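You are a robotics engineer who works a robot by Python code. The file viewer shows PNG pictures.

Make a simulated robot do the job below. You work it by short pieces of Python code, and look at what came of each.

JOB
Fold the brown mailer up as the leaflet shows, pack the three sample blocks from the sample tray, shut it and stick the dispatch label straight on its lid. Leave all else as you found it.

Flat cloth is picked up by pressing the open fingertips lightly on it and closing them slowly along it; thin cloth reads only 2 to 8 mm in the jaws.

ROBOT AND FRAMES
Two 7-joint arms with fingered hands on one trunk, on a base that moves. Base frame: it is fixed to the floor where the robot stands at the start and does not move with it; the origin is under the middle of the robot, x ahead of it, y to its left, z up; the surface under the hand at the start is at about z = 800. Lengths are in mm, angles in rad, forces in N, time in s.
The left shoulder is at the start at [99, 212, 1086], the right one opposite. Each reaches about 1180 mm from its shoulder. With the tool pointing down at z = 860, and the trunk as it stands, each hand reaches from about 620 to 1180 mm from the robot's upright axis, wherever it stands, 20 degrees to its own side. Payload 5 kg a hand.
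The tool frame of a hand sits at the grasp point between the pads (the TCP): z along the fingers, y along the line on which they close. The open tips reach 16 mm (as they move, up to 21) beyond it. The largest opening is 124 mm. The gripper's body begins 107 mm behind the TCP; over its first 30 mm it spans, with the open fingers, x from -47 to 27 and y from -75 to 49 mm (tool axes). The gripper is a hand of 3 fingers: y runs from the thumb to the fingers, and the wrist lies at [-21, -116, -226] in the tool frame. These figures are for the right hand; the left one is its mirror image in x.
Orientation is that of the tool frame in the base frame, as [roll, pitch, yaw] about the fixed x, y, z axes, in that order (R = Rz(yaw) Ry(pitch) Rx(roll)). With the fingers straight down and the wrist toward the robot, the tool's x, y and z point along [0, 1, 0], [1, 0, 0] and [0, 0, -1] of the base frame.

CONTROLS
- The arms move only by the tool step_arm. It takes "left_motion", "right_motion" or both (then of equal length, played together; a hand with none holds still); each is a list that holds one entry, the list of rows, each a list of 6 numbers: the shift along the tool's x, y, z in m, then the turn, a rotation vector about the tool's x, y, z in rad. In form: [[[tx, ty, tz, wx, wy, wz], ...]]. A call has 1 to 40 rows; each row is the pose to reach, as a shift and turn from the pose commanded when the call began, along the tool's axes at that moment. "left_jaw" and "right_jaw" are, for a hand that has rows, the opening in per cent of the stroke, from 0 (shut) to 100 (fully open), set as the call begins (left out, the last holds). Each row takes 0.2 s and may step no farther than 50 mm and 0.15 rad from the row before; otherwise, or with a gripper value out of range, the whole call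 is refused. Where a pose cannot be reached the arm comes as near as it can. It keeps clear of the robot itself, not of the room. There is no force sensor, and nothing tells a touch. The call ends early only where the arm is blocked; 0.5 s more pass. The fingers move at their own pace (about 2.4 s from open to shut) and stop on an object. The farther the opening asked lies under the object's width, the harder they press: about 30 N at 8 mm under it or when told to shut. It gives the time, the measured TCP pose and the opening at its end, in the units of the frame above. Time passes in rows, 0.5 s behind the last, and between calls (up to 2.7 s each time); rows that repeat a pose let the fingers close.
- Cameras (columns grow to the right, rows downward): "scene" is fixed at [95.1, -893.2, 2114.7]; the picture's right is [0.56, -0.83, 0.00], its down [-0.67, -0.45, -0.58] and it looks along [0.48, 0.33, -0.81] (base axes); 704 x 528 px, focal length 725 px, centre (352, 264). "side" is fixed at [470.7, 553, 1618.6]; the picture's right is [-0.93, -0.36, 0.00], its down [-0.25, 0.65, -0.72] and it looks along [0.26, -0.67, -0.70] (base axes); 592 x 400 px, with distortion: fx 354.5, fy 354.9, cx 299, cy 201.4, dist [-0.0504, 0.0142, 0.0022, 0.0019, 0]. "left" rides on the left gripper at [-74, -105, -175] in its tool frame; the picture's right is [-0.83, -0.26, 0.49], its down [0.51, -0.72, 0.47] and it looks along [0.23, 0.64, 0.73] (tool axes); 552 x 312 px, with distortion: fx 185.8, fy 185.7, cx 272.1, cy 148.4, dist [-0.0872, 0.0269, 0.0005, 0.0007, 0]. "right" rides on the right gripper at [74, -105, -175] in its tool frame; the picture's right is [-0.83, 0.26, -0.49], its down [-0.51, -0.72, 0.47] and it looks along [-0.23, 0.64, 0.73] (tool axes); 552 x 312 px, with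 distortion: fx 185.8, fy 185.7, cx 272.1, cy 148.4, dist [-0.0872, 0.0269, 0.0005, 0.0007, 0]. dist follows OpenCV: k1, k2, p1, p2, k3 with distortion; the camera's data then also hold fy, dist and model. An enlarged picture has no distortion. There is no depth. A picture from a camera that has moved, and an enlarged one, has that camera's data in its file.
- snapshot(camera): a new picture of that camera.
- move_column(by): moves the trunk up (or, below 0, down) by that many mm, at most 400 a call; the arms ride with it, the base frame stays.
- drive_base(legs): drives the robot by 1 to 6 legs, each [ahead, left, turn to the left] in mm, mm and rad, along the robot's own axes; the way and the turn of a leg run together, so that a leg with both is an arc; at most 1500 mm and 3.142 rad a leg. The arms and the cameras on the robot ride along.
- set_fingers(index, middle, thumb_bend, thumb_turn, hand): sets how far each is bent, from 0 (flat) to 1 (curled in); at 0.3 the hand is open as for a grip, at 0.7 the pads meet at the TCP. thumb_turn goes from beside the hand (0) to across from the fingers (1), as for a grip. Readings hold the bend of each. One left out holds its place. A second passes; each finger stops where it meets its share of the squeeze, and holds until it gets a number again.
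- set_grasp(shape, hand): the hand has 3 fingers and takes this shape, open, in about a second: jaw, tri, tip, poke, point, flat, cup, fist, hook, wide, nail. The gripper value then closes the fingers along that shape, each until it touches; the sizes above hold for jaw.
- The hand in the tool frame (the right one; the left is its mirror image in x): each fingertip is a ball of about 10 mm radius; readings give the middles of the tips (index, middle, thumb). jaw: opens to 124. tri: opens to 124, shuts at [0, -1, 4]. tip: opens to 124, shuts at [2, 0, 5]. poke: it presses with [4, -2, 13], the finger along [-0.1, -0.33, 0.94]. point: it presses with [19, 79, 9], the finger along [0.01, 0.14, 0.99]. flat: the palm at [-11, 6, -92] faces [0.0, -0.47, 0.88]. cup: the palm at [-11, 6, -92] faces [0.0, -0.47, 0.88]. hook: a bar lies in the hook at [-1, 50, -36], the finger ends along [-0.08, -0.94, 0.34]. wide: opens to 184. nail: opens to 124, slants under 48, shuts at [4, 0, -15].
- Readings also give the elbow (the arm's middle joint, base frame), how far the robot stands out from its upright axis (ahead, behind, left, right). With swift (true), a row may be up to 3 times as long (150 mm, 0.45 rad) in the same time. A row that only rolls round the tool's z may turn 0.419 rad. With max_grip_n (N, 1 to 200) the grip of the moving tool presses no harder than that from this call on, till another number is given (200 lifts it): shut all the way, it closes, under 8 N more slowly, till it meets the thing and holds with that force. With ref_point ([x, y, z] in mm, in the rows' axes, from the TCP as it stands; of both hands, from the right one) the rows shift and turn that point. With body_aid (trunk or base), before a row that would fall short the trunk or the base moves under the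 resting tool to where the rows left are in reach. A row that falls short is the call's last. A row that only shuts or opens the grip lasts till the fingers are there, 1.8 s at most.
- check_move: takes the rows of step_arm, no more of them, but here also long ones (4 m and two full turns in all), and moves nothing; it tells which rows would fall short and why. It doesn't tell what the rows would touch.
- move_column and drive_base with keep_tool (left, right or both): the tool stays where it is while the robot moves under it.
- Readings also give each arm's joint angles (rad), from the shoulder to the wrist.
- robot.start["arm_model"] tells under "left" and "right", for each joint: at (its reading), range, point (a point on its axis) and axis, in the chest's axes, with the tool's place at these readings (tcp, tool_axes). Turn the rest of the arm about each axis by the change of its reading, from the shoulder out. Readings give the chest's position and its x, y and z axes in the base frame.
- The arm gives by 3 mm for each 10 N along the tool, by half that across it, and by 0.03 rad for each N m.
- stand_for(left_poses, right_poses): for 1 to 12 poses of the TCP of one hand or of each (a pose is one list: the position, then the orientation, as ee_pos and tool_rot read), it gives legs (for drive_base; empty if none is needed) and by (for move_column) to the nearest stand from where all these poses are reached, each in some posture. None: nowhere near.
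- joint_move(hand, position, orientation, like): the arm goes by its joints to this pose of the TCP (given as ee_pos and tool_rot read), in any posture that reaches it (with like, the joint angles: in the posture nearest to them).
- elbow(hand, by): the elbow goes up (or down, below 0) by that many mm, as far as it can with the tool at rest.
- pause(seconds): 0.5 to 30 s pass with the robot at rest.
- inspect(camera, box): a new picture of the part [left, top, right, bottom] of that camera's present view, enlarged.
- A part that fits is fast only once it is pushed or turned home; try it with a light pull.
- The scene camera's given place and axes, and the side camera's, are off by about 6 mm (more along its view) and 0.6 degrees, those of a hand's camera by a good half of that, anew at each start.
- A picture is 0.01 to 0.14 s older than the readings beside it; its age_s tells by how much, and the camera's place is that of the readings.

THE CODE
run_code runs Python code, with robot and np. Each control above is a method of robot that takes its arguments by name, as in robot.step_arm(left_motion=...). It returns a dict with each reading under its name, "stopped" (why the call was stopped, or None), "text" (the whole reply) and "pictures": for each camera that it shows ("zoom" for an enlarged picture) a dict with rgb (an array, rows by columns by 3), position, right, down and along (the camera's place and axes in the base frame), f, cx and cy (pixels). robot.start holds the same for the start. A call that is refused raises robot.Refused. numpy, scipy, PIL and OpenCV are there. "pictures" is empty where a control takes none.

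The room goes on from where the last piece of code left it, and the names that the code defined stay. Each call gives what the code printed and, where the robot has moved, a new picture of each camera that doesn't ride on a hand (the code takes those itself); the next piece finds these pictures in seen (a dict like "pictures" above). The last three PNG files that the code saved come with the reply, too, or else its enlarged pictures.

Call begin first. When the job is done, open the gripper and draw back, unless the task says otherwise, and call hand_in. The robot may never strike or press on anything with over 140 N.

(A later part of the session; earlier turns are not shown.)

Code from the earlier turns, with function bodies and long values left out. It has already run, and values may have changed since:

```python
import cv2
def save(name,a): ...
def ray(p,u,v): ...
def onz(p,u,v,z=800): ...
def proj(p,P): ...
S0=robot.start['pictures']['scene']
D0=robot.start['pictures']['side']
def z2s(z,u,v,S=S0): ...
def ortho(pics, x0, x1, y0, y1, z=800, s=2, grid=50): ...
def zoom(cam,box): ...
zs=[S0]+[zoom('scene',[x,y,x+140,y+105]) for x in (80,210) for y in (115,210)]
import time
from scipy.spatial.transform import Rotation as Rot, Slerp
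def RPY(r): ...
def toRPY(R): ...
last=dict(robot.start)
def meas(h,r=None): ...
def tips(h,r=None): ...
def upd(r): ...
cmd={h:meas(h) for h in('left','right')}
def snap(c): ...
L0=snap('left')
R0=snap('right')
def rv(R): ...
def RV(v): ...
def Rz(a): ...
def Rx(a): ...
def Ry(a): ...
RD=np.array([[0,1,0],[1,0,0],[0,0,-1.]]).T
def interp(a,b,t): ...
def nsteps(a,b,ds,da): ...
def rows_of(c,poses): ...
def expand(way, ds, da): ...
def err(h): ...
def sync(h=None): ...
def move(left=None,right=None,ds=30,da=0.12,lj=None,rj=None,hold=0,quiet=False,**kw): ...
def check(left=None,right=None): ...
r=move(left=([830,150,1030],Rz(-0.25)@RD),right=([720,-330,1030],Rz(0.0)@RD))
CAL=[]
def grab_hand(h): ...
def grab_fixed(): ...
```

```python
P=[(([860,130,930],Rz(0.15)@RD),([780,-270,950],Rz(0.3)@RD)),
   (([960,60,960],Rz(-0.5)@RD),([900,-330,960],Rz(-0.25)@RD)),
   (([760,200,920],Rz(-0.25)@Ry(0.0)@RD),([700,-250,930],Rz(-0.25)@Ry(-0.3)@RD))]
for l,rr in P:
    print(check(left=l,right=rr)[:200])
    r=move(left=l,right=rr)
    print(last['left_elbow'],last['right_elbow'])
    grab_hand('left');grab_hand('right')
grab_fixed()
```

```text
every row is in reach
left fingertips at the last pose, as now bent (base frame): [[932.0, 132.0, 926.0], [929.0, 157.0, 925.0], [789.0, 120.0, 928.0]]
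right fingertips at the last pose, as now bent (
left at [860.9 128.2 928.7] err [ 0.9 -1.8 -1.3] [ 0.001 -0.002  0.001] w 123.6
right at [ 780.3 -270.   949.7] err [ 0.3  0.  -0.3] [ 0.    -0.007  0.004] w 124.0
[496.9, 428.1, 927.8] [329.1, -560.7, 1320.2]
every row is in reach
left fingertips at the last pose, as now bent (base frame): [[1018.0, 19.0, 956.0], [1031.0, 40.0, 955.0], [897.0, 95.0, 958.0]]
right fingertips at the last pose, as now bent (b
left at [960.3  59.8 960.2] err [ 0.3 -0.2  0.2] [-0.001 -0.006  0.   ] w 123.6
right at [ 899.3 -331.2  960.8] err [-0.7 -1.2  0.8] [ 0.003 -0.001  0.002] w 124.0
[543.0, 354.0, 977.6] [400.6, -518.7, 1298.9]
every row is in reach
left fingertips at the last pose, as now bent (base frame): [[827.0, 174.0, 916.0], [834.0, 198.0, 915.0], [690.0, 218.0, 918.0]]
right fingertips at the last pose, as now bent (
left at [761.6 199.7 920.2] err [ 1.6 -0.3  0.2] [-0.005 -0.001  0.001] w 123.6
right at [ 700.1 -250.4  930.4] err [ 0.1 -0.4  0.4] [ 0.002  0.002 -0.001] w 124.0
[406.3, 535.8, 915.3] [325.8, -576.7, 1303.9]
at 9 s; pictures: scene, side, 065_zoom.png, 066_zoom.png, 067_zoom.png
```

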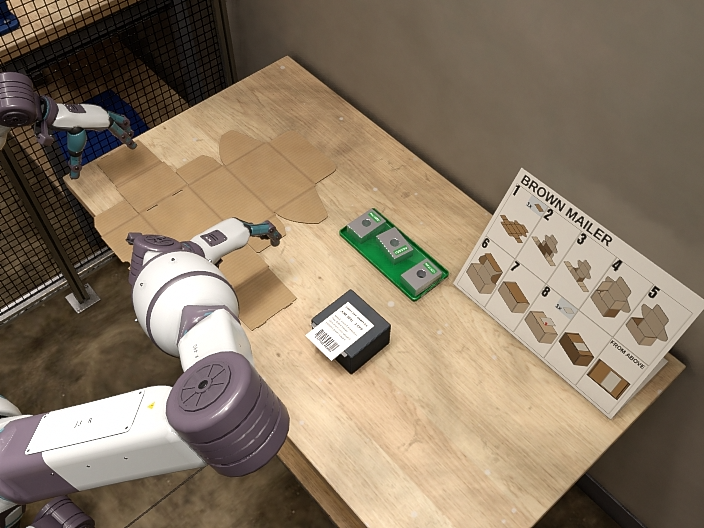

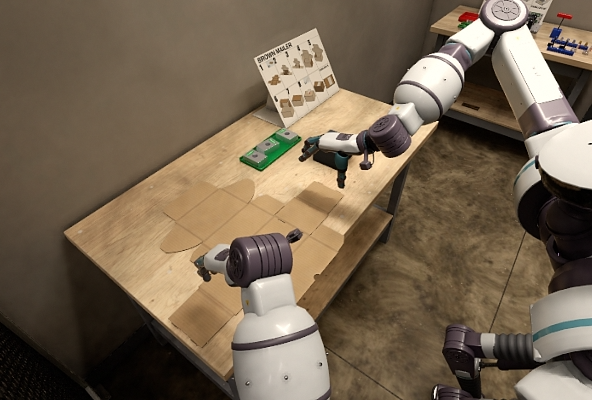

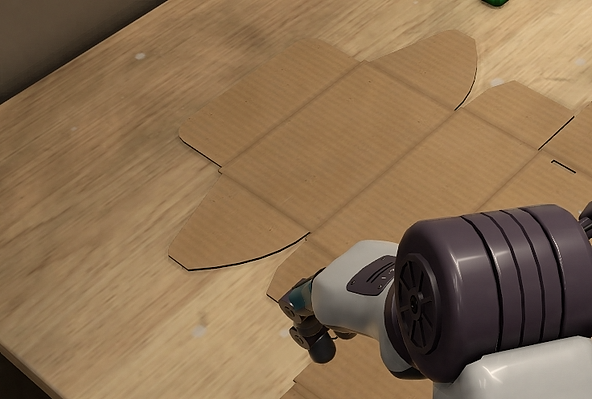

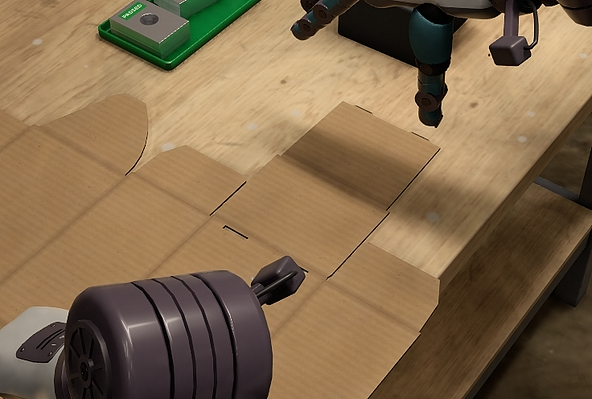

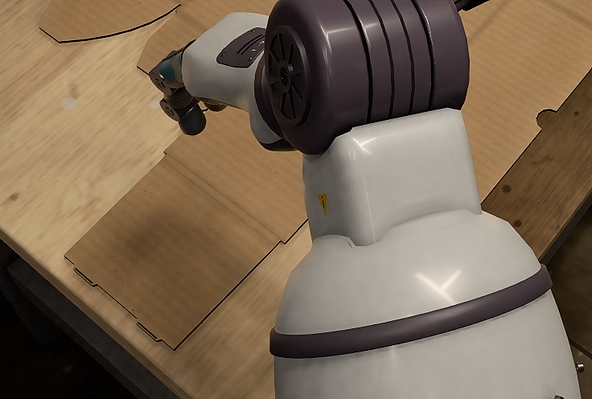

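```python
from scipy.optimize import least_squares
CORR={c:np.zeros(6) for c in('scene','side','left','right')}
def fix(p,cam=None,c=None):
    cam=cam or p['cam']; c=CORR[cam] if c is None else c
    raw=p.get('raw',p)
    A=np.stack([raw['right'],raw['down'],raw['along']],1)
    U,_,Vt=np.linalg.svd(A);A=U@Vt
    B=A@RV(c[3:]); q=dict(raw); q['raw']=raw; q['cam']=cam
    q['position']=np.array(raw['position'])+A@c[:3]; q['right'],q['down'],q['along']=B.T
    return q
X0,X1,Y0,Y1,SC=520,1300,-480,380,1.5
def hp(o):
    g=cv2.cvtColor(o,cv2.COLOR_RGB2GRAY).astype(np.float32); m=(o.sum(2)>0).astype(np.uint8)
    g=np.log(g+30); g=cv2.GaussianBlur(g,(0,0),1.5)-cv2.GaussianBlur(g,(0,0),8)
    r_,g_,b_=[o[...,i].astype(float) for i in range(3)]
    return g,cv2.erode(m,np.ones((21,21),np.uint8))
def px2w(u,v,z): return np.array([X1-v/SC,Y1-u/SC,z])
def matchall(zt,rad,thr):
    F=[fix(c) for c in CAL]
    O=[ortho([f],X0,X1,Y0,Y1,z=zt,s=SC,grid=0) for f in F]; G=[hp(o) for o in O]
    M=[];w=30
    for i in range(len(F)):
        gi,mi=G[i]
        hsv=cv2.cvtColor(cv2.GaussianBlur(O[i],(0,0),3),cv2.COLOR_RGB2HSV)
        ok=((hsv[...,0]>8)&(hsv[...,0]<28)&(hsv[...,2]>90)&(hsv[...,1]>25)).astype(np.uint8)*mi
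        ok=cv2.erode(ok,np.ones((2*w+1,2*w+1),np.uint8),borderValue=0)
        pts=cv2.goodFeaturesToTrack(gi,40,0.03,30,mask=ok,blockSize=9)
        if pts is None: continue
        for u,v in pts[:,0].astype(int):
            T=gi[v-w:v+w+1,u-w:u+w+1]
            for j in range(len(F)):
                if F[j]['cam']==F[i]['cam'] and np.allclose(F[j]['position'],F[i]['position'],atol=3): continue
                gj,mj=G[j]; R_=int(rad*SC)+w
                if v-R_<0 or u-R_<0 or v+R_>=gj.shape[0] or u+R_>=gj.shape[1] or not mj[v,u]: continue
                res=cv2.matchTemplate(gj[v-R_:v+R_+1,u-R_:u+R_+1],T,cv2.TM_CCOEFF_NORMED)
                _,mx,_,(a,b)=cv2.minMaxLoc(res)
                if mx<thr or a in(0,res.shape[1]-1) or b in (0,res.shape[0]-1): continue
                da=0.5*(res[b,a-1]-res[b,a+1])/(res[b,a-1]-2*mx+res[b,a+1]); db=0.5*(res[b-1,a]-res[b+1,a])/(res[b-1,a]-2*mx+res[b+1,a])
                uj,vj=u-R_+w+a+da,v-R_+w+b+db
                if not mj[int(vj),int(uj)]: continue
                M.append((i,j,*proj(F[i],px2w(u,v,zt))[0],*proj(F[j],px2w(uj,vj,zt))[0]))
    return np.array(M)
CN=['scene','side','left','right']
def resid(x,M):
    zt=x[24]; F=[fix(c,c=x[6*CN.index(c['cam']):][:6]) for c in CAL]
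    pos=np.array([f['position'] for f in F]);A=np.array([np.stack([f['right'],f['down'],f['along']],1) for f in F]);K=np.array([[f['f'],f['cx'],f['cy']] for f in F])
    def hit(I,u,v):
        d=np.einsum('nij,nj->ni',A[I],np.stack([(u-K[I,1])/K[I,0],(v-K[I,2])/K[I,0],np.ones(len(I))],1))
        return (pos[I]+d*((zt-pos[I,2])/d[:,2])[:,None])[:,:2]
    e=hit(M[:,0].astype(int),M[:,2],M[:,3])-hit(M[:,1].astype(int),M[:,4],M[:,5])
    sig=np.r_[[6,6,9,.01,.01,.01]*2,[3,3,4,.006,.006,.006]*2]
    return np.r_[e.ravel(),x[:24]/sig*2]
x=np.r_[np.zeros(24),802.]
t=time.time()
for rad,thr in((45,0.7),(8,0.7)):
    M=matchall(x[24],rad,thr)
    for fs in (8,2,0.8):
        x=least_squares(resid,x,args=(M,),loss='cauchy',f_scale=fs,x_scale=np.r_[[1,1,1,.001,.001,.001]*4,1]).x
    for k,c in enumerate(CN): CORR[c]=x[6*k:6*k+6].copy()
    e=resid(x,M)[:-24].reshape(-1,2); print(len(M),np.percentile(np.linalg.norm(e,axis=1),[25,50,75,90]),x[24],time.time()-t)
    print({c:np.round(CORR[c],4).tolist() for c in CN})
```

```text
6618 [0.68241509 1.24790408 2.14424688 4.97083846] 792.8133467290913 15.80439281463623
{'scene': [18.9881, 6.507, 23.3167, 0.0019, 0.0016, 0.0095], 'side': [-5.5314, 7.3725, 8.9884, -0.0038, 0.0075, -0.0049], 'left': [1.157, -0.8476, 4.203, -0.0063, 0.0105, -0.0043], 'right': [-3.2221, 5.7756, 7.8468, -0.0107, -0.0069, 0.0013]}
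6817 [0.65990681 1.22628958 1.97932395 3.4630523 ] 793.2094274709524 30.45725107192993
{'scene': [19.1079, 7.1479, 23.3439, 0.0024, 0.0015, 0.0094], 'side': [-6.8203, 8.7427, 9.0799, -0.0025, 0.0086, -0.0042], 'left': [0.9096, -1.0035, 3.7959, -0.0061, 0.0106, -0.0042], 'right': [-2.8283, 5.5889, 7.4185, -0.0107, -0.0072, 0.0011]}
at 9 s; pictures: none, as the robot has not moved
```

```python
r=move(left=([860,130,1000],Rz(-0.25)@RD),right=([860,-200,930],Rz(-0.25)@RD))
r=upd(robot.set_grasp(shape='nail',hand='right')); print(r['text'])
def zoom_at(cam,P,half,fixit=True):
    # half: half width in mm
    base={'scene':S0,'side':D0}.get(cam) or snap(cam)
    b=fix(base,cam); u,v=proj(b,P)[0]; d=(np.array(P)-b['position'])@b['along']
    h,w=base['rgb'].shape[:2]
    hw=max(half*b['f']/d,w/12.5); hw=min(hw,w/2); hh=hw*h/w
    u=np.clip(u,hw,w-hw);v=np.clip(v,hh,h-hh)
    z=zoom(cam,[round(u-hw),round(v-hh),round(u+hw),round(v+hh)]); z['cam']=cam
    return fix(z,cam)
def mark(p,pts,col=(255,0,0),rad=None,img=None,s=1):
    im=img if img is not None else cv2.resize(p['rgb'],None,fx=s,fy=s,interpolation=cv2.INTER_CUBIC)
    for P in np.atleast_2d(pts):
        d=(P-p['position'])@p['along']
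        if d<=10: continue
        u,v=(proj(p,P)[0]+0.5)*s-0.5
        if abs(u)>5000 or abs(v)>5000: continue
        if rad: cv2.circle(im,(int(u*4),int(v*4)),int(rad*p['f']/d*s*4),col,1,cv2.LINE_AA,2)
        cv2.circle(im,(int(u*4),int(v*4)),4,col,-1,cv2.LINE_AA,2)
    return im
def tile(ims,n=2):
    H=max(i.shape[0] for i in ims);W=max(i.shape[1] for i in ims)
    ims=[np.pad(i,((0,H-i.shape[0]),(0,W-i.shape[1]),(0,0))) for i in ims]
    while len(ims)%n: ims.append(np.zeros_like(ims[0]))
    return np.vstack([np.hstack(ims[i:i+n]) for i in range(0,len(ims),n)])
r=move(right=cmd['right'],rj=30,hold=8); print(last['right_fingertips'],last['right_bend'])
T=tips('right')
ims=[]
for c in('scene','side','left','right'):
    z=zoom_at(c,T.mean(0)+[0,0,20],70); ims.append(mark(z,T,rad=10,s=1.3 if c!='scene' else 1))
save('a.png',tile(ims))
```

```text
left at [ 862.2  130.9 1000. ] err [2.2 0.9 0. ] [-0.002 -0.002  0.   ] w 123.6
right at [ 859.5 -200.4  929.6] err [-0.5 -0.4 -0.4] [-0.001 -0.003  0.   ] w 124.0
time_s: 12.7
left_ee_pos: [862.2, 130.7, 1000.1]
left_tool_rot: [3.139, 0.001, 1.321]
left_grip_width: 123.6
left_shape: jaw
left_bend: [0.3, 0.3, 0.3, 0.97]
left_fingertips: [[-9.3, 71.0, 3.9], [15.8, 71.9, 6.1], [0.3, -72.0, 2.2]]
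left_joint angles: [1.852, 0.545, -0.738, 1.67, 0.899, -1.665, 0.504]
left_elbow: [501.4, 441.8, 967.4]
right_ee_pos: [859.5, -200.7, 929.6]
right_tool_rot: [3.138, -0.001, 1.321]
right_grip_width: 123.3
right_shape: nail
right_bend: [0.3, 0.91, 0.3, 0.97]
right_fingertips: [[1.6, 70.9, 4.0], [-14.0, -4.0, -53.7], [-0.2, -72.2, 2.7]]
right_joint angles: [-0.398, 2.443, 0.962, 1.747, 1.278, -1.068, 1.386]
right_elbow: [440.2, -495.4, 1267.9]
trunk travel left (down, up): [-275.0, 288.0]
robot x, y, heading: [-2.9, 2.9, 0.005]
stands out: [961.0, 297.0, 536.0, 592.0]
chest position: [82.2, -0.1, 1099.1]
chest axes: [[0.8077, 0.0, -0.5896], [0.0, 1.0, 0.0], [0.5896, 0.0, 0.8077]]
right at [ 859.2 -198.8  931.2] err [-0.8  1.2  1.2] [ 0.    -0.004  0.   ] w 37.6
[[4.3, 27.2, -14.4], [-13.0, -3.6, -56.5], [1.7, -29.7, -16.6]] [0.7, 0.93, 0.5, 1.0]
at 17 s; pictures: scene, side, a.png
```

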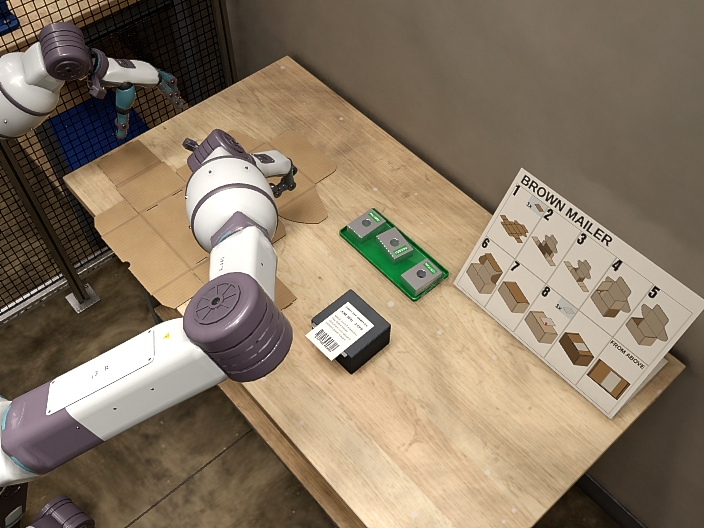

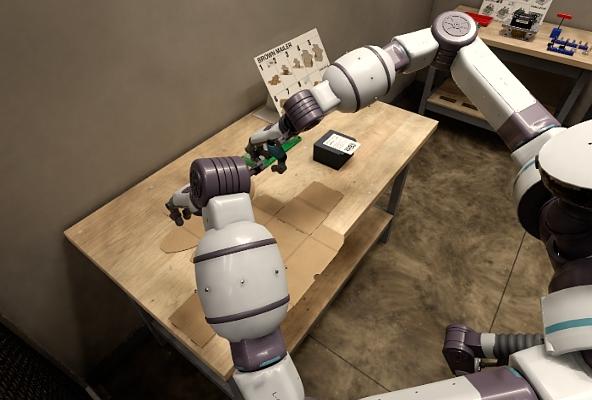

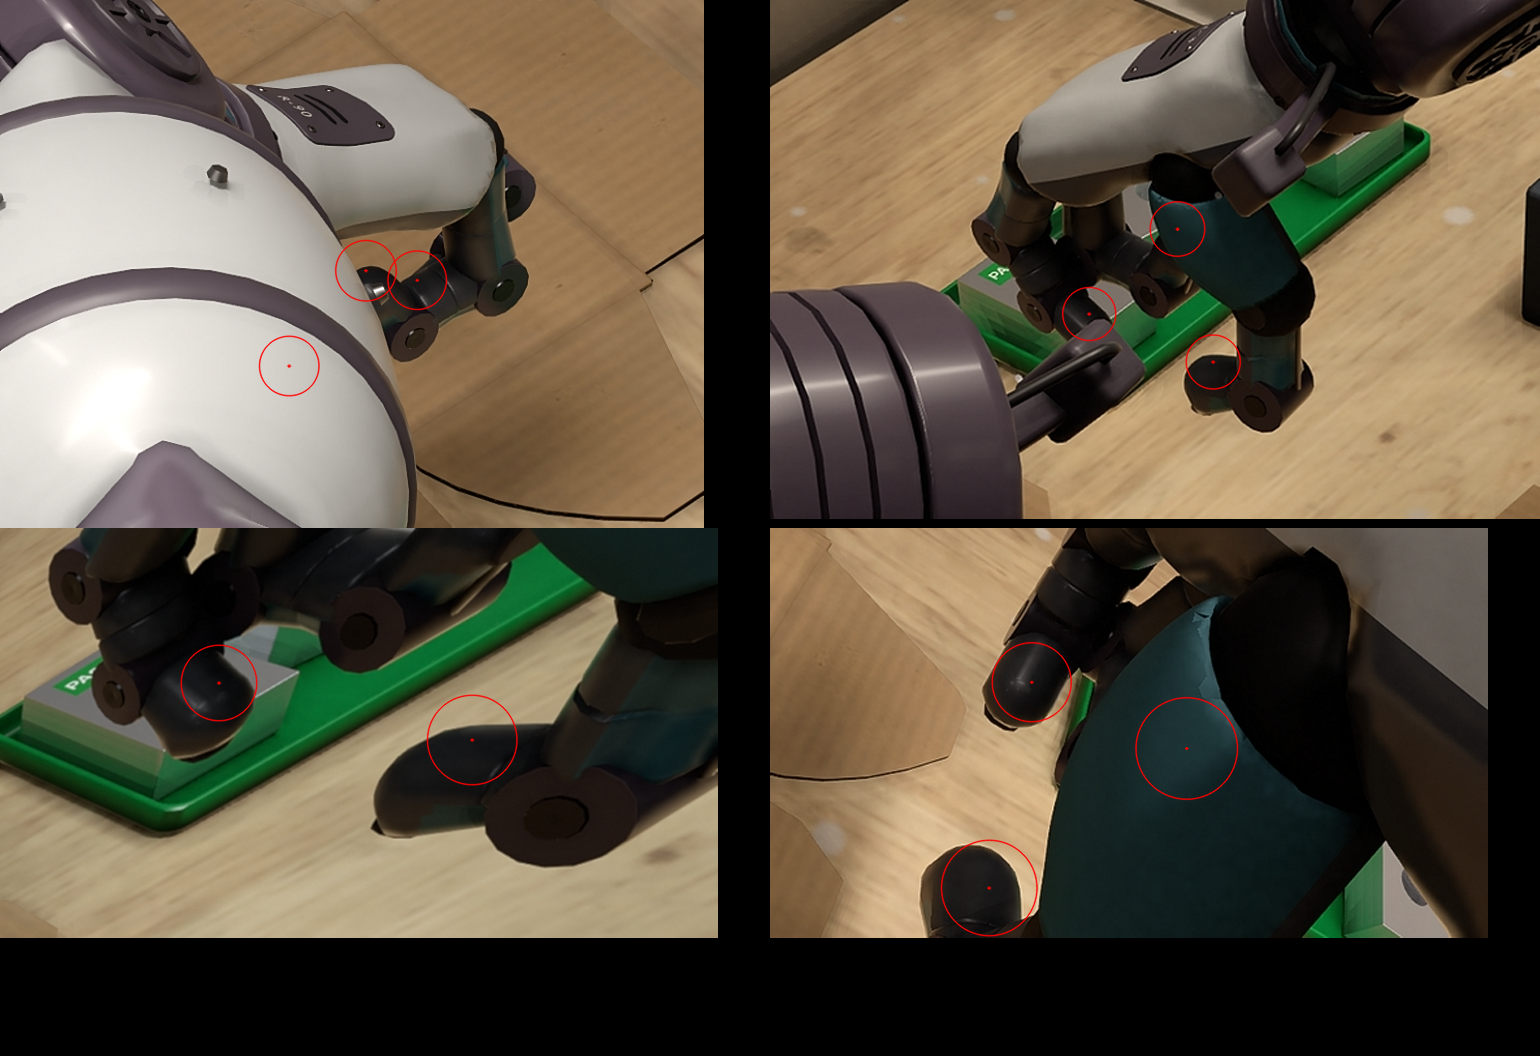

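```python
r=upd(robot.set_grasp(shape='poke',hand='right')); print(last['right_fingertips'],last['right_bend'])
Rb=Rz(-0.25)@RD
r=move(right=([850,-270,850],Rb))
print(last['right_fingertips'],last['right_bend'])
r=move(right=([850,-270,826],Rb),ds=8)
for z in np.arange(822,803,-2):
    r=move(right=([850,-270,z],Rb),quiet=True)
    e=err('right')[0]; print(z,meas('right')[0],e.round(1),last['right_fingertips'][0],last['right_bend'])
    if e[2]>2.0 or last['right_fingertips'][0][2]<0: break
```

```text
[[2.9, 9.8, 6.2], [-13.4, -4.0, -53.8], [15.2, 1.0, -46.0]] [0.66, 0.91, 1.0, 0.93]
right at [ 850.4 -269.6  851.3] err [0.4 0.4 1.3] [ 0.001 -0.005  0.002] w 0.0
[[3.6, 2.0, 4.4], [-13.0, -3.4, -56.1], [8.9, -4.3, -50.5]] [0.7, 0.93, 1.0, 1.0]
right at [ 849.6 -269.8  826.1] err [-0.4  0.2  0.1] [-0.    -0.005  0.   ] w 0.0
822 [ 850.8 -269.2  822.7] [0.8 0.8 0.7] [3.6, 2.0, 4.4] [0.7, 0.93, 1.0, 1.0]
820 [ 849.5 -269.4  820.4] [-0.5  0.6  0.4] [3.6, 2.0, 4.4] [0.7, 0.93, 1.0, 1.0]
818 [ 849.  -269.   818.8] [-1.   1.   0.8] [3.6, 2.0, 4.4] [0.7, 0.93, 1.0, 1.0]
816 [ 850.  -271.   816.5] [ 0.  -1.   0.5] [3.6, 2.0, 4.4] [0.7, 0.93, 1.0, 1.0]
814 [ 850.1 -268.7  814.7] [0.1 1.3 0.7] [3.6, 2.0, 4.4] [0.7, 0.93, 1.0, 1.0]
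812 [ 850.6 -268.9  814.3] [0.6 1.1 2.3] [3.7, 0.6, 3.7] [0.71, 0.93, 1.0, 1.0]
at 24 s; pictures: scene, side
```

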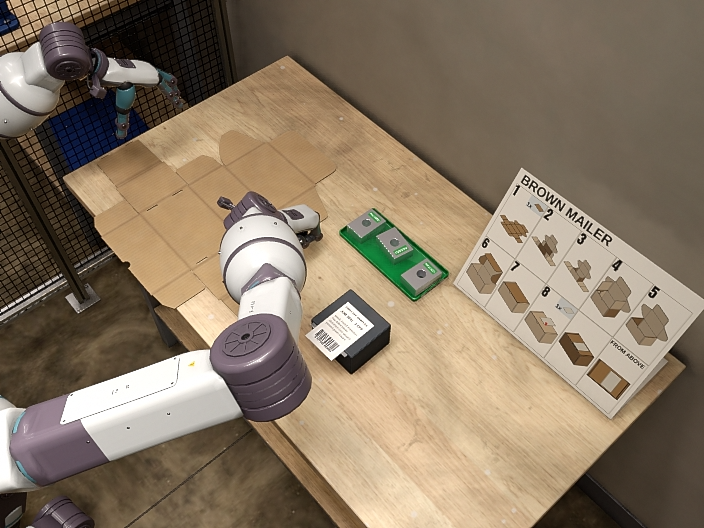

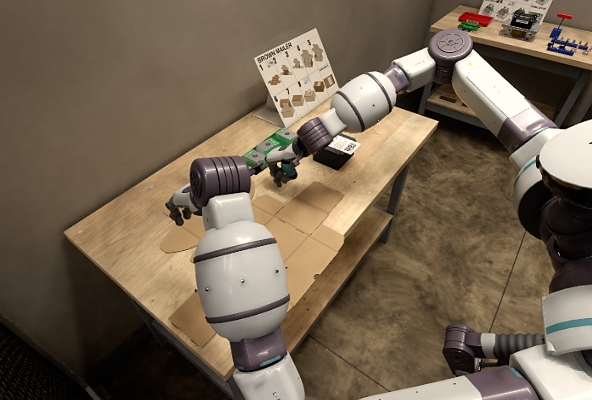

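```python
r=move(right=([850,-270,830],Rb),ds=8)
# cardboard outline (approx, world) to tell table from cardboard points
def resid2(x,M,Z):
    nv=len(VIEW)
    F=[fix(c,c=x[6*CN.index(c['cam']):][:6]+(x[24+6*vid[k]:][:6] if vid[k]>=0 else 0)) for k,c in enumerate(CAL)]
    pos=np.array([f['position'] for f in F]);A=np.array([np.stack([f['right'],f['down'],f['along']],1) for f in F]);K=np.array([[f['f'],f['cx'],f['cy']] for f in F])
    def hit(I,u,v):
        d=np.einsum('nij,nj->ni',A[I],np.stack([(u-K[I,1])/K[I,0],(v-K[I,2])/K[I,0],np.ones(len(I))],1))
        return (pos[I]+d*((Z-pos[I,2])/d[:,2])[:,None])[:,:2]
    e=hit(M[:,0].astype(int),M[:,2],M[:,3])-hit(M[:,1].astype(int),M[:,4],M[:,5])
    sig=np.r_[[4,4,8,.007,.007,.007]*2,[2.5,2.5,4,.004,.004,.004]*2,[.7,.7,.7,.002,.002,.002]*nv]
    e=e/np.sqrt(1+(np.linalg.norm(e,axis=1,keepdims=True)/1.0)**2)
    return np.r_[e.ravel()*0.3,x/sig]
VIEW=[];vid=[]
for c in CAL:
    if c['cam'] in('left','right'):
        key=(c['cam'],tuple(np.round(c['pose'][0],0)))
        if key not in VIEW: VIEW.append(key)
        vid.append(VIEW.index(key))
    else: vid.append(-1)
# classify by colour saturation
F=[fix(c) for c in CAL]
isc=[]
for m in M:
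    im=F[int(m[0])]['rgb'];u,v=int(m[2]),int(m[3]); P_=onz(F[int(m[0])],m[2],m[3],793)
    isc.append(P_)
isc=np.array(isc)
a=-0.25; uu=(isc[:,0]-775)*np.cos(a)+(isc[:,1]+8)*np.sin(a); vv=-(isc[:,0]-775)*np.sin(a)+(isc[:,1]+8)*np.cos(a)
card=((abs(uu)<75)&(abs(vv)<330))|((uu>-180)&(uu<370)&(abs(vv)<185))
Z=np.where(card,802.5,800.)
x2=np.zeros(24+6*len(VIEW)); 
x2=least_squares(lambda x:resid(np.r_[x,801.],M),np.zeros(24),loss='cauchy',f_scale=3,x_scale=np.r_[[1,1,1,.001,.001,.001]*4]).x
x2=np.r_[x2,np.zeros(6*len(VIEW))]
x2=least_squares(resid2,x2,args=(M,Z),x_scale=np.tile([1,1,1,.001,.001,.001],len(x2)//6)).x
e=resid2(x2,M,Z)[:2*len(M)].reshape(-1,2)/0.3; n=np.linalg.norm(e,axis=1); n=n/np.sqrt(1-n*n)
print(np.percentile(n,[25,50,75,90]), np.median(n[card]),np.median(n[~card]))
print(np.round(x2.reshape(-1,6)*[1,1,1,1000,1000,1000],1))
for k,c in enumerate(CN): CORR[c]=x2[6*k:6*k+6].copy()
T=tips('right')
ims=[]
for c in('scene','side','left','right'):
    z=zoom_at(c,T[0],50); ims.append(mark(z,T[:1],rad=10,s=1.3 if c!='scene' else 1))
save('a.png',tile(ims))
```

```text
right at [ 850.1 -269.2  831.2] err [0.1 0.8 1.2] [ 0.002 -0.005  0.   ] w 0.0
[0.24643586 0.43811758 0.91101384 1.88297079] 0.5518356562572312 0.31326464316392133
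[[ 6.2 -0.8  3.   0.3 10.5  8.7]
 [ 1.4 -0.8 -1.  -5.6  1.5 -2.6]
 [-0.2 -3.3 -2.9 -0.7  2.3 -5.6]
 [ 0.3  2.1  0.1 -7.7 -1.6  1.9]
 [ 0.6 -0.3  0.4 -1.6  0.9  0.2]
 [-0.4  0.2  0.7 -1.6 -0.7  0.1]
 [-0.1 -0.3  0.1 -0.1  0.9 -1.1]
 [-0.1  0.2  0.7 -2.8 -0.2 -0.4]
 [-0.1  0.  -0.1  0.5  0.1 -0.2]
 [ 0.6 -0.1 -0.4  0.8  0.6  0.1]
 [-0.4  0.3 -0.4  0.9 -1.4 -0.3]
 [-0.1 -0.1 -1.   1.7 -0.   0.8]]
at 25 s; pictures: scene, side, a.png
```

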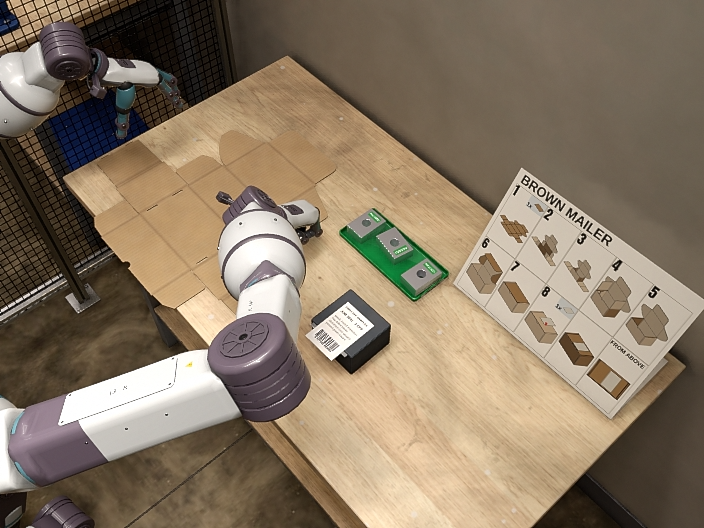

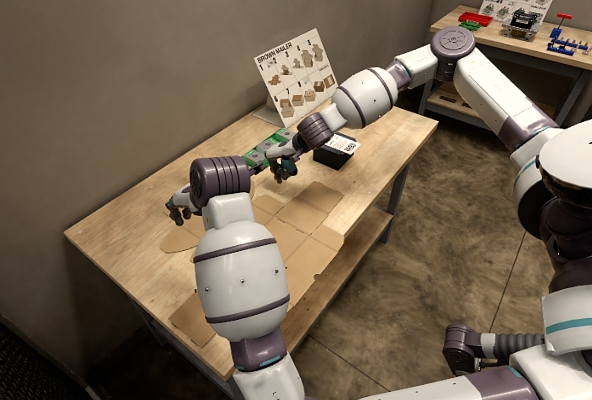

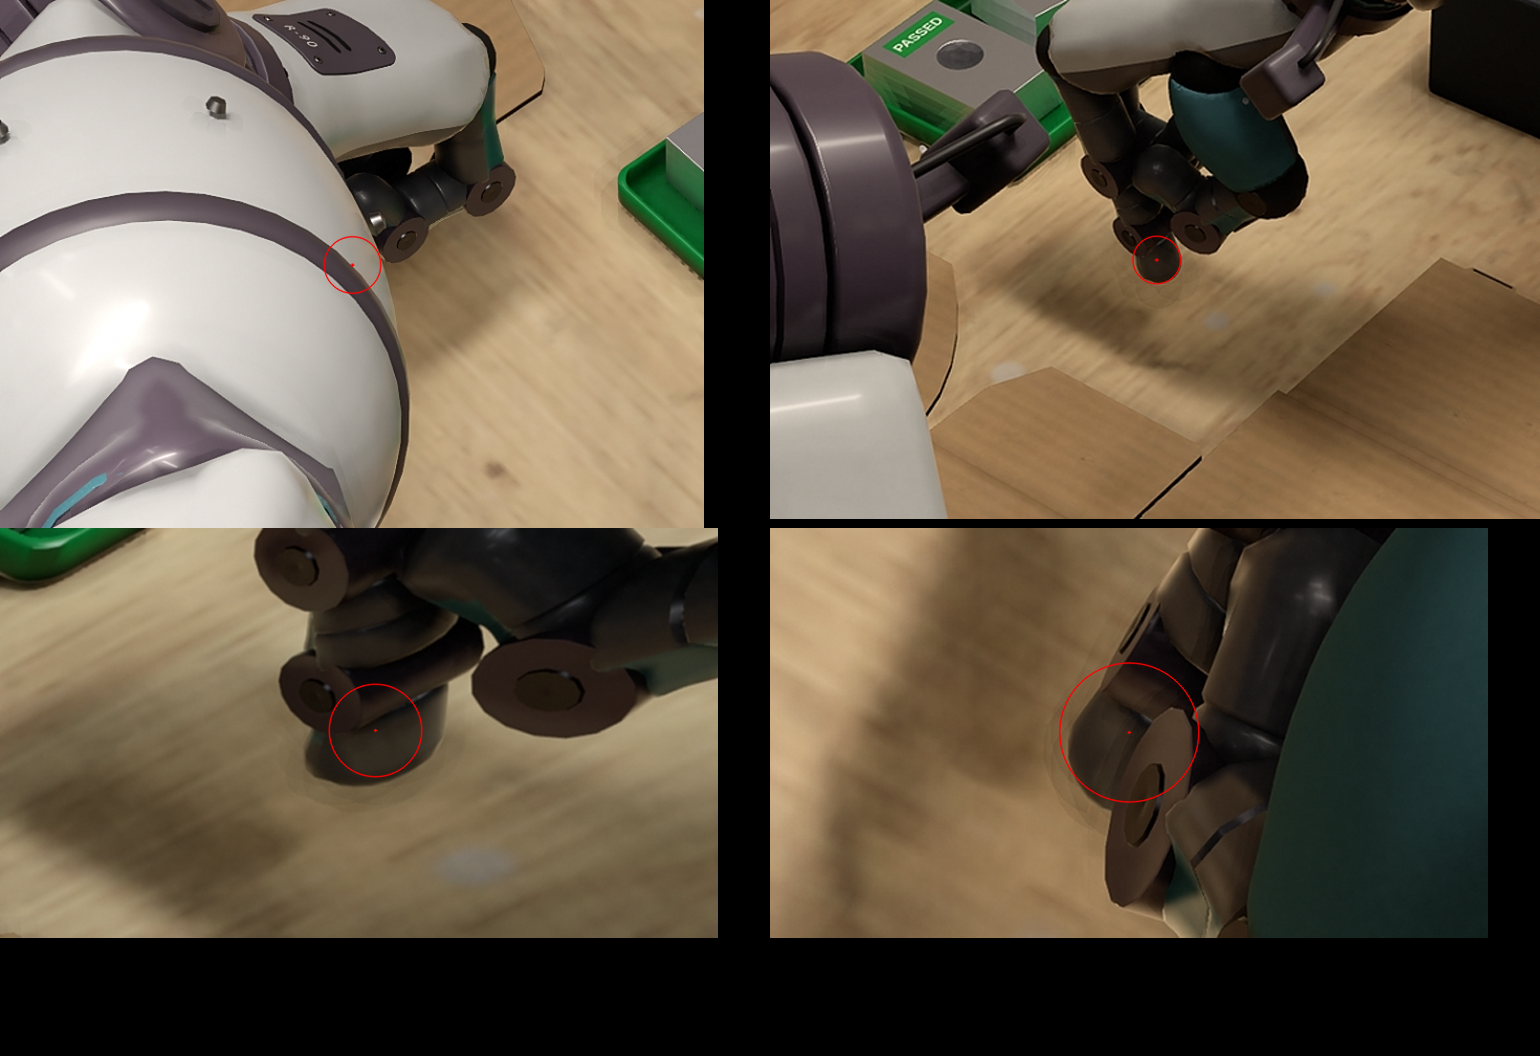

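```python
def ortho2(pics,o,a,u0,u1,v0,v1,z=803,s=2,grid=50):
    Q=[]
    Rr=Rz(-a)
    for p in pics:
        q=dict(p); q['position']=Rr@(p['position']-np.array([o[0],o[1],0]))
        for k in('right','down','along'): q[k]=Rr@p[k]
        Q.append(q)
    return ortho(Q,u0,u1,v0,v1,z=z,s=s,grid=grid)
BO=np.array([776.,-8]);BA=-0.25
sc0=[fix(z,'scene') for z in zs]
save('o1.png',ortho2(sc0,BO,BA,-190,390,-350,350,s=2))
sel=[fix(c) for c in CAL if c['cam']=='side'][3:]
save('o2.png',ortho2(sel,BO,BA,-190,390,-350,350,s=2))
save('o3.png',ortho2([fix(CAL[i]) for i in (3,4)],BO,BA,-190,390,-350,350,s=2))
```

```text
at 25 s; pictures: o1.png, o2.png, o3.png
```

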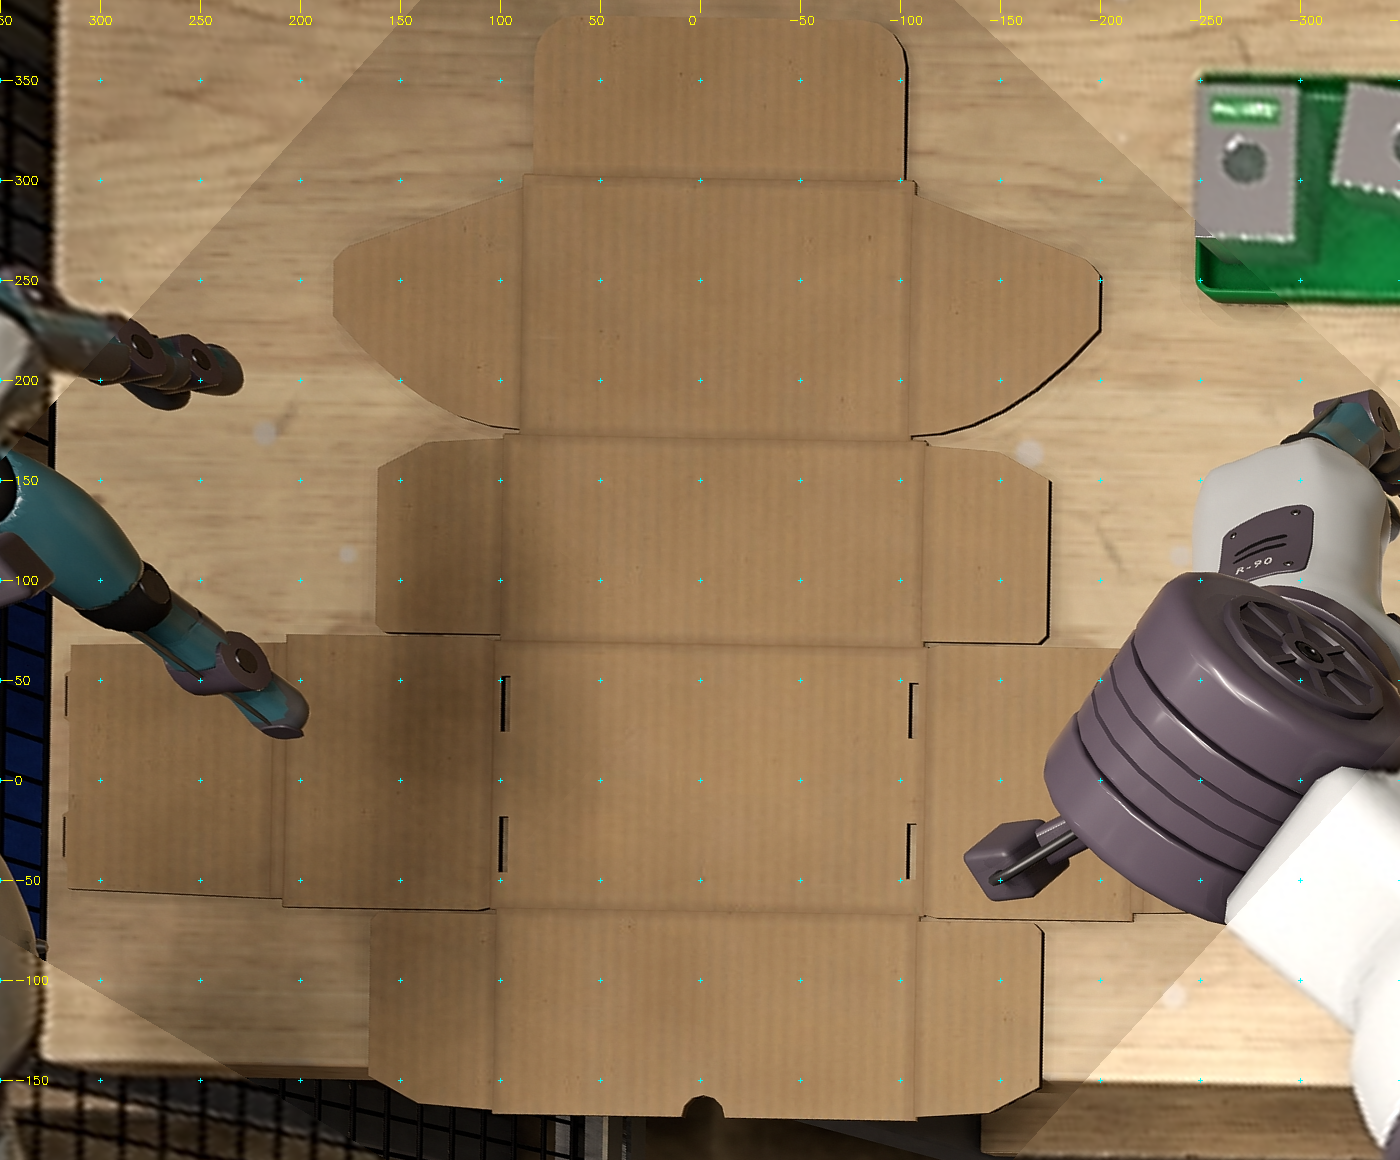

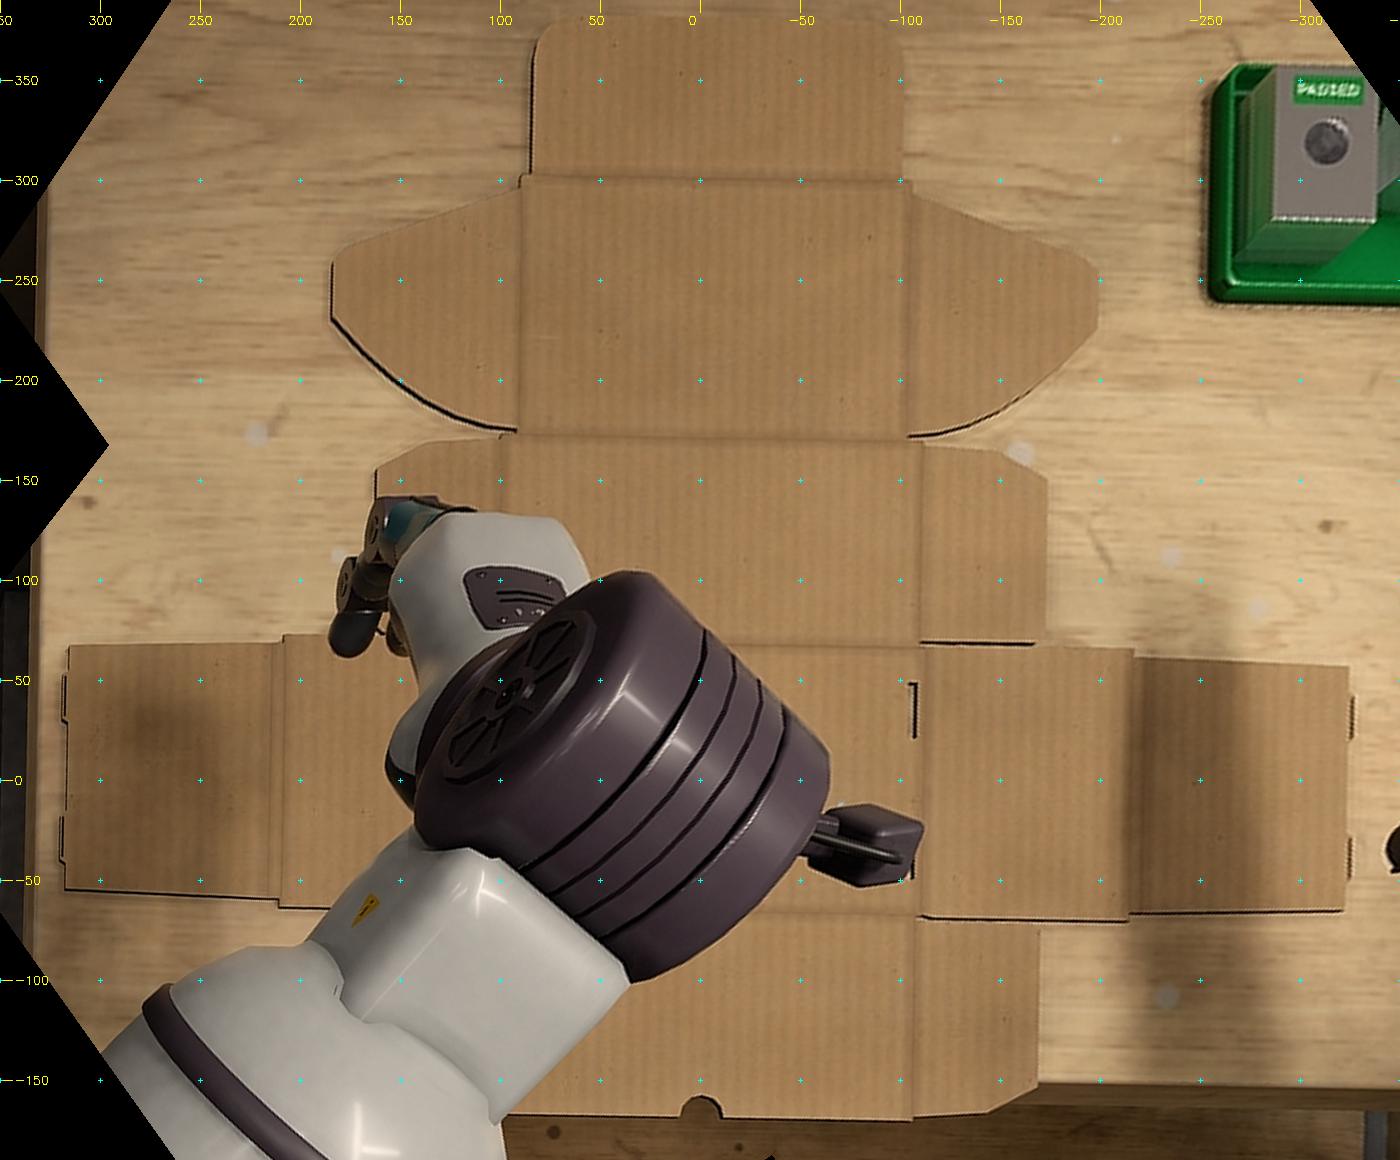

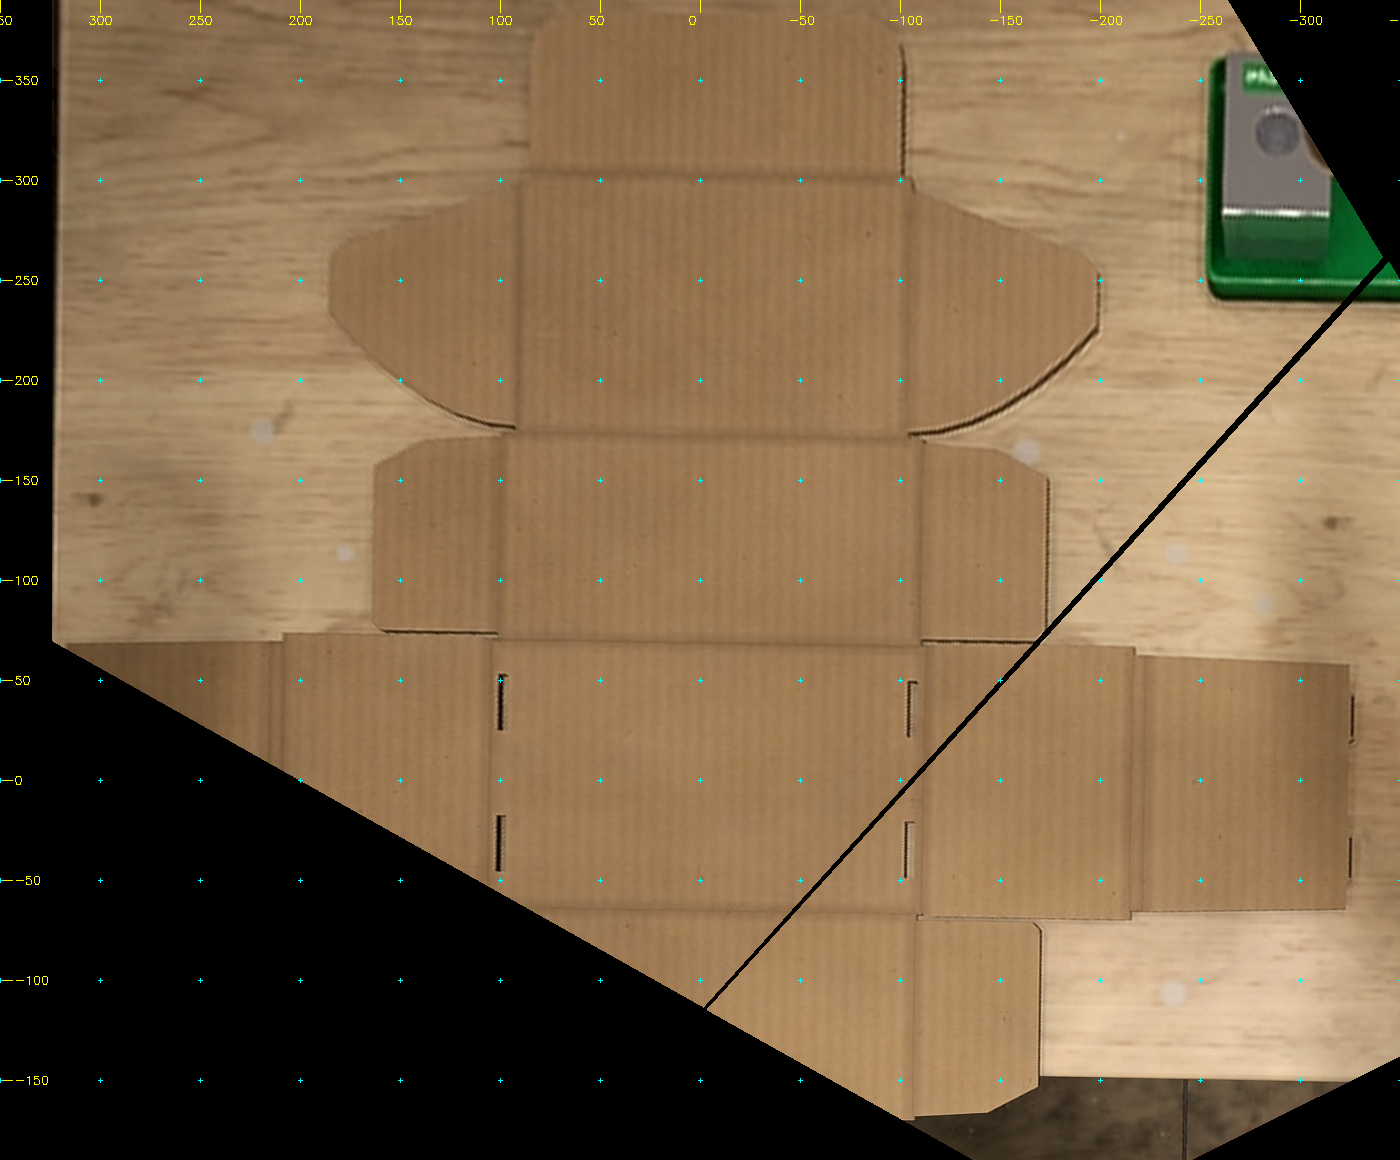

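```python
BA=-0.266; BO=np.array([776.,-8])+Rz(-0.25)[:2,:2]@[1.5,-4]
print(BO)
r=move(left=([800,130,1000],Rz(-0.25)@RD),right=([800,-200,1000],Rb))
def fing(h,**k):
    r=upd(robot.set_fingers(hand=h,**k)); return r
def pause(t=0.5): return upd(robot.pause(seconds=t))
KIN={}
fing('right',index=0,middle=0,thumb_bend=0,thumb_turn=0);pause(2)
print(last['right_fingertips'],last['right_bend'])
for b in np.arange(0,1.01,0.1):
    fing('right',index=float(b),middle=float(b));pause(0.5)
    print(round(b,1),last['right_fingertips'],last['right_bend']); KIN[('f',round(b,1))]=last['right_fingertips']
fing('right',index=0,middle=0);pause(2.5)
for tt in (0,0.5,1):
  for b in (0,0.3,0.5,0.7,1.0):
    fing('right',thumb_bend=b,thumb_turn=tt);pause(2 if b==0 else 0.7)
    print(tt,b,last['right_fingertips'][2],last['right_bend']); KIN[('t',tt,b)]=last['right_fingertips']
```

```text
[776.4637528  -12.24675563]
left at [ 800.5  130.5 1000.6] err [0.5 0.5 0.6] [-0.002 -0.002  0.   ] w 123.6
right at [ 800.  -199.8  999.9] err [ 0.   0.2 -0.1] [-0.    -0.005  0.   ] w 0.0
[[15.9, 117.0, -28.2], [-14.8, 91.4, -8.6], [79.9, -92.3, -31.8]] [0.02, 0.22, 0.04, 0.53]
0.0 [[15.1, 118.3, -30.1], [-14.8, 125.2, -19.3], [124.4, -70.9, -84.3]] [0.01, 0.04, 0.05, 0.19]
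0.1 [[13.1, 105.3, -15.6], [-15.2, 112.9, -9.7], [132.3, -58.0, -111.7]] [0.1, 0.1, 0.0, 0.05]
0.2 [[10.8, 88.6, -3.9], [-16.3, 93.7, 0.9], [132.3, -58.0, -111.7]] [0.21, 0.2, 0.0, 0.05]
0.3 [[8.9, 70.9, 3.9], [-16.0, 72.5, 4.8], [132.3, -58.0, -111.7]] [0.3, 0.3, 0.0, 0.05]
0.4 [[8.9, 70.9, 3.9], [-14.9, 56.5, 5.6], [132.3, -58.0, -111.7]] [0.3, 0.4, 0.0, 0.05]
0.5 [[9.0, 62.9, 5.9], [-15.0, 40.9, 4.7], [132.3, -58.0, -111.7]] [0.34, 0.5, 0.0, 0.05]
0.6 [[9.2, 25.5, 4.2], [-14.8, 24.6, 4.6], [132.3, -58.0, -111.7]] [0.59, 0.6, 0.0, 0.05]
0.7 [[9.4, 9.6, 4.4], [-16.5, 9.2, 5.0], [132.3, -58.0, -111.7]] [0.69, 0.7, 0.0, 0.05]
0.8 [[7.2, -11.4, -12.3], [-13.6, -11.2, -19.7], [132.3, -58.0, -111.7]] [0.78, 0.8, 0.0, 0.05]
0.9 [[6.3, -19.3, -42.4], [-12.7, -16.3, -46.6], [132.3, -58.0, -111.7]] [0.89, 0.9, 0.0, 0.05]
1.0 [[8.3, -6.4, -69.1], [-12.6, -8.5, -69.0], [132.3, -58.0, -111.7]] [0.99, 1.0, 0.0, 0.05]
0 0 [133.2, -57.6, -109.7] [0.0, 0.0, 0.01, 0.0]
0 0.3 [133.4, -34.5, -98.2] [0.0, 0.0, 0.29, 0.01]
0 0.5 [125.1, -3.7, -95.1] [0.0, 0.0, 0.39, 0.07]
0 0.7 [121.0, 7.8, -78.5] [0.0, 0.0, 0.34, 0.07]
0 1.0 [66.1, 49.1, -63.2] [0.0, 0.0, 1.0, 0.23]
0.5 0 [87.6, -90.6, -39.1] [0.0, 0.0, 0.06, 0.51]
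0.5 0.3 [87.6, -68.0, -24.7] [0.0, 0.0, 0.31, 0.5]
0.5 0.5 [87.1, -60.4, -21.3] [0.0, 0.0, 0.32, 0.56]
0.5 0.7 [77.8, -22.1, -11.6] [0.0, 0.0, 0.34, 0.47]
0.5 1.0 [53.7, 39.7, -41.0] [0.0, 0.0, 1.0, 0.26]
1 0 [3.8, -91.8, -5.5] [0.0, 0.0, 0.13, 0.95]
1 0.3 [0.6, -71.2, 1.0] [0.0, 0.0, 0.31, 0.99]
1 0.5 [-2.8, -62.5, 4.5] [0.0, 0.0, 0.32, 1.0]
1 0.7 [-2.5, -27.2, 6.9] [0.0, 0.0, 0.32, 1.0]
1 1.0 [11.8, 26.0, -11.9] [0.0, 0.0, 0.88, 0.77]
at 84 s; pictures: scene, side
```

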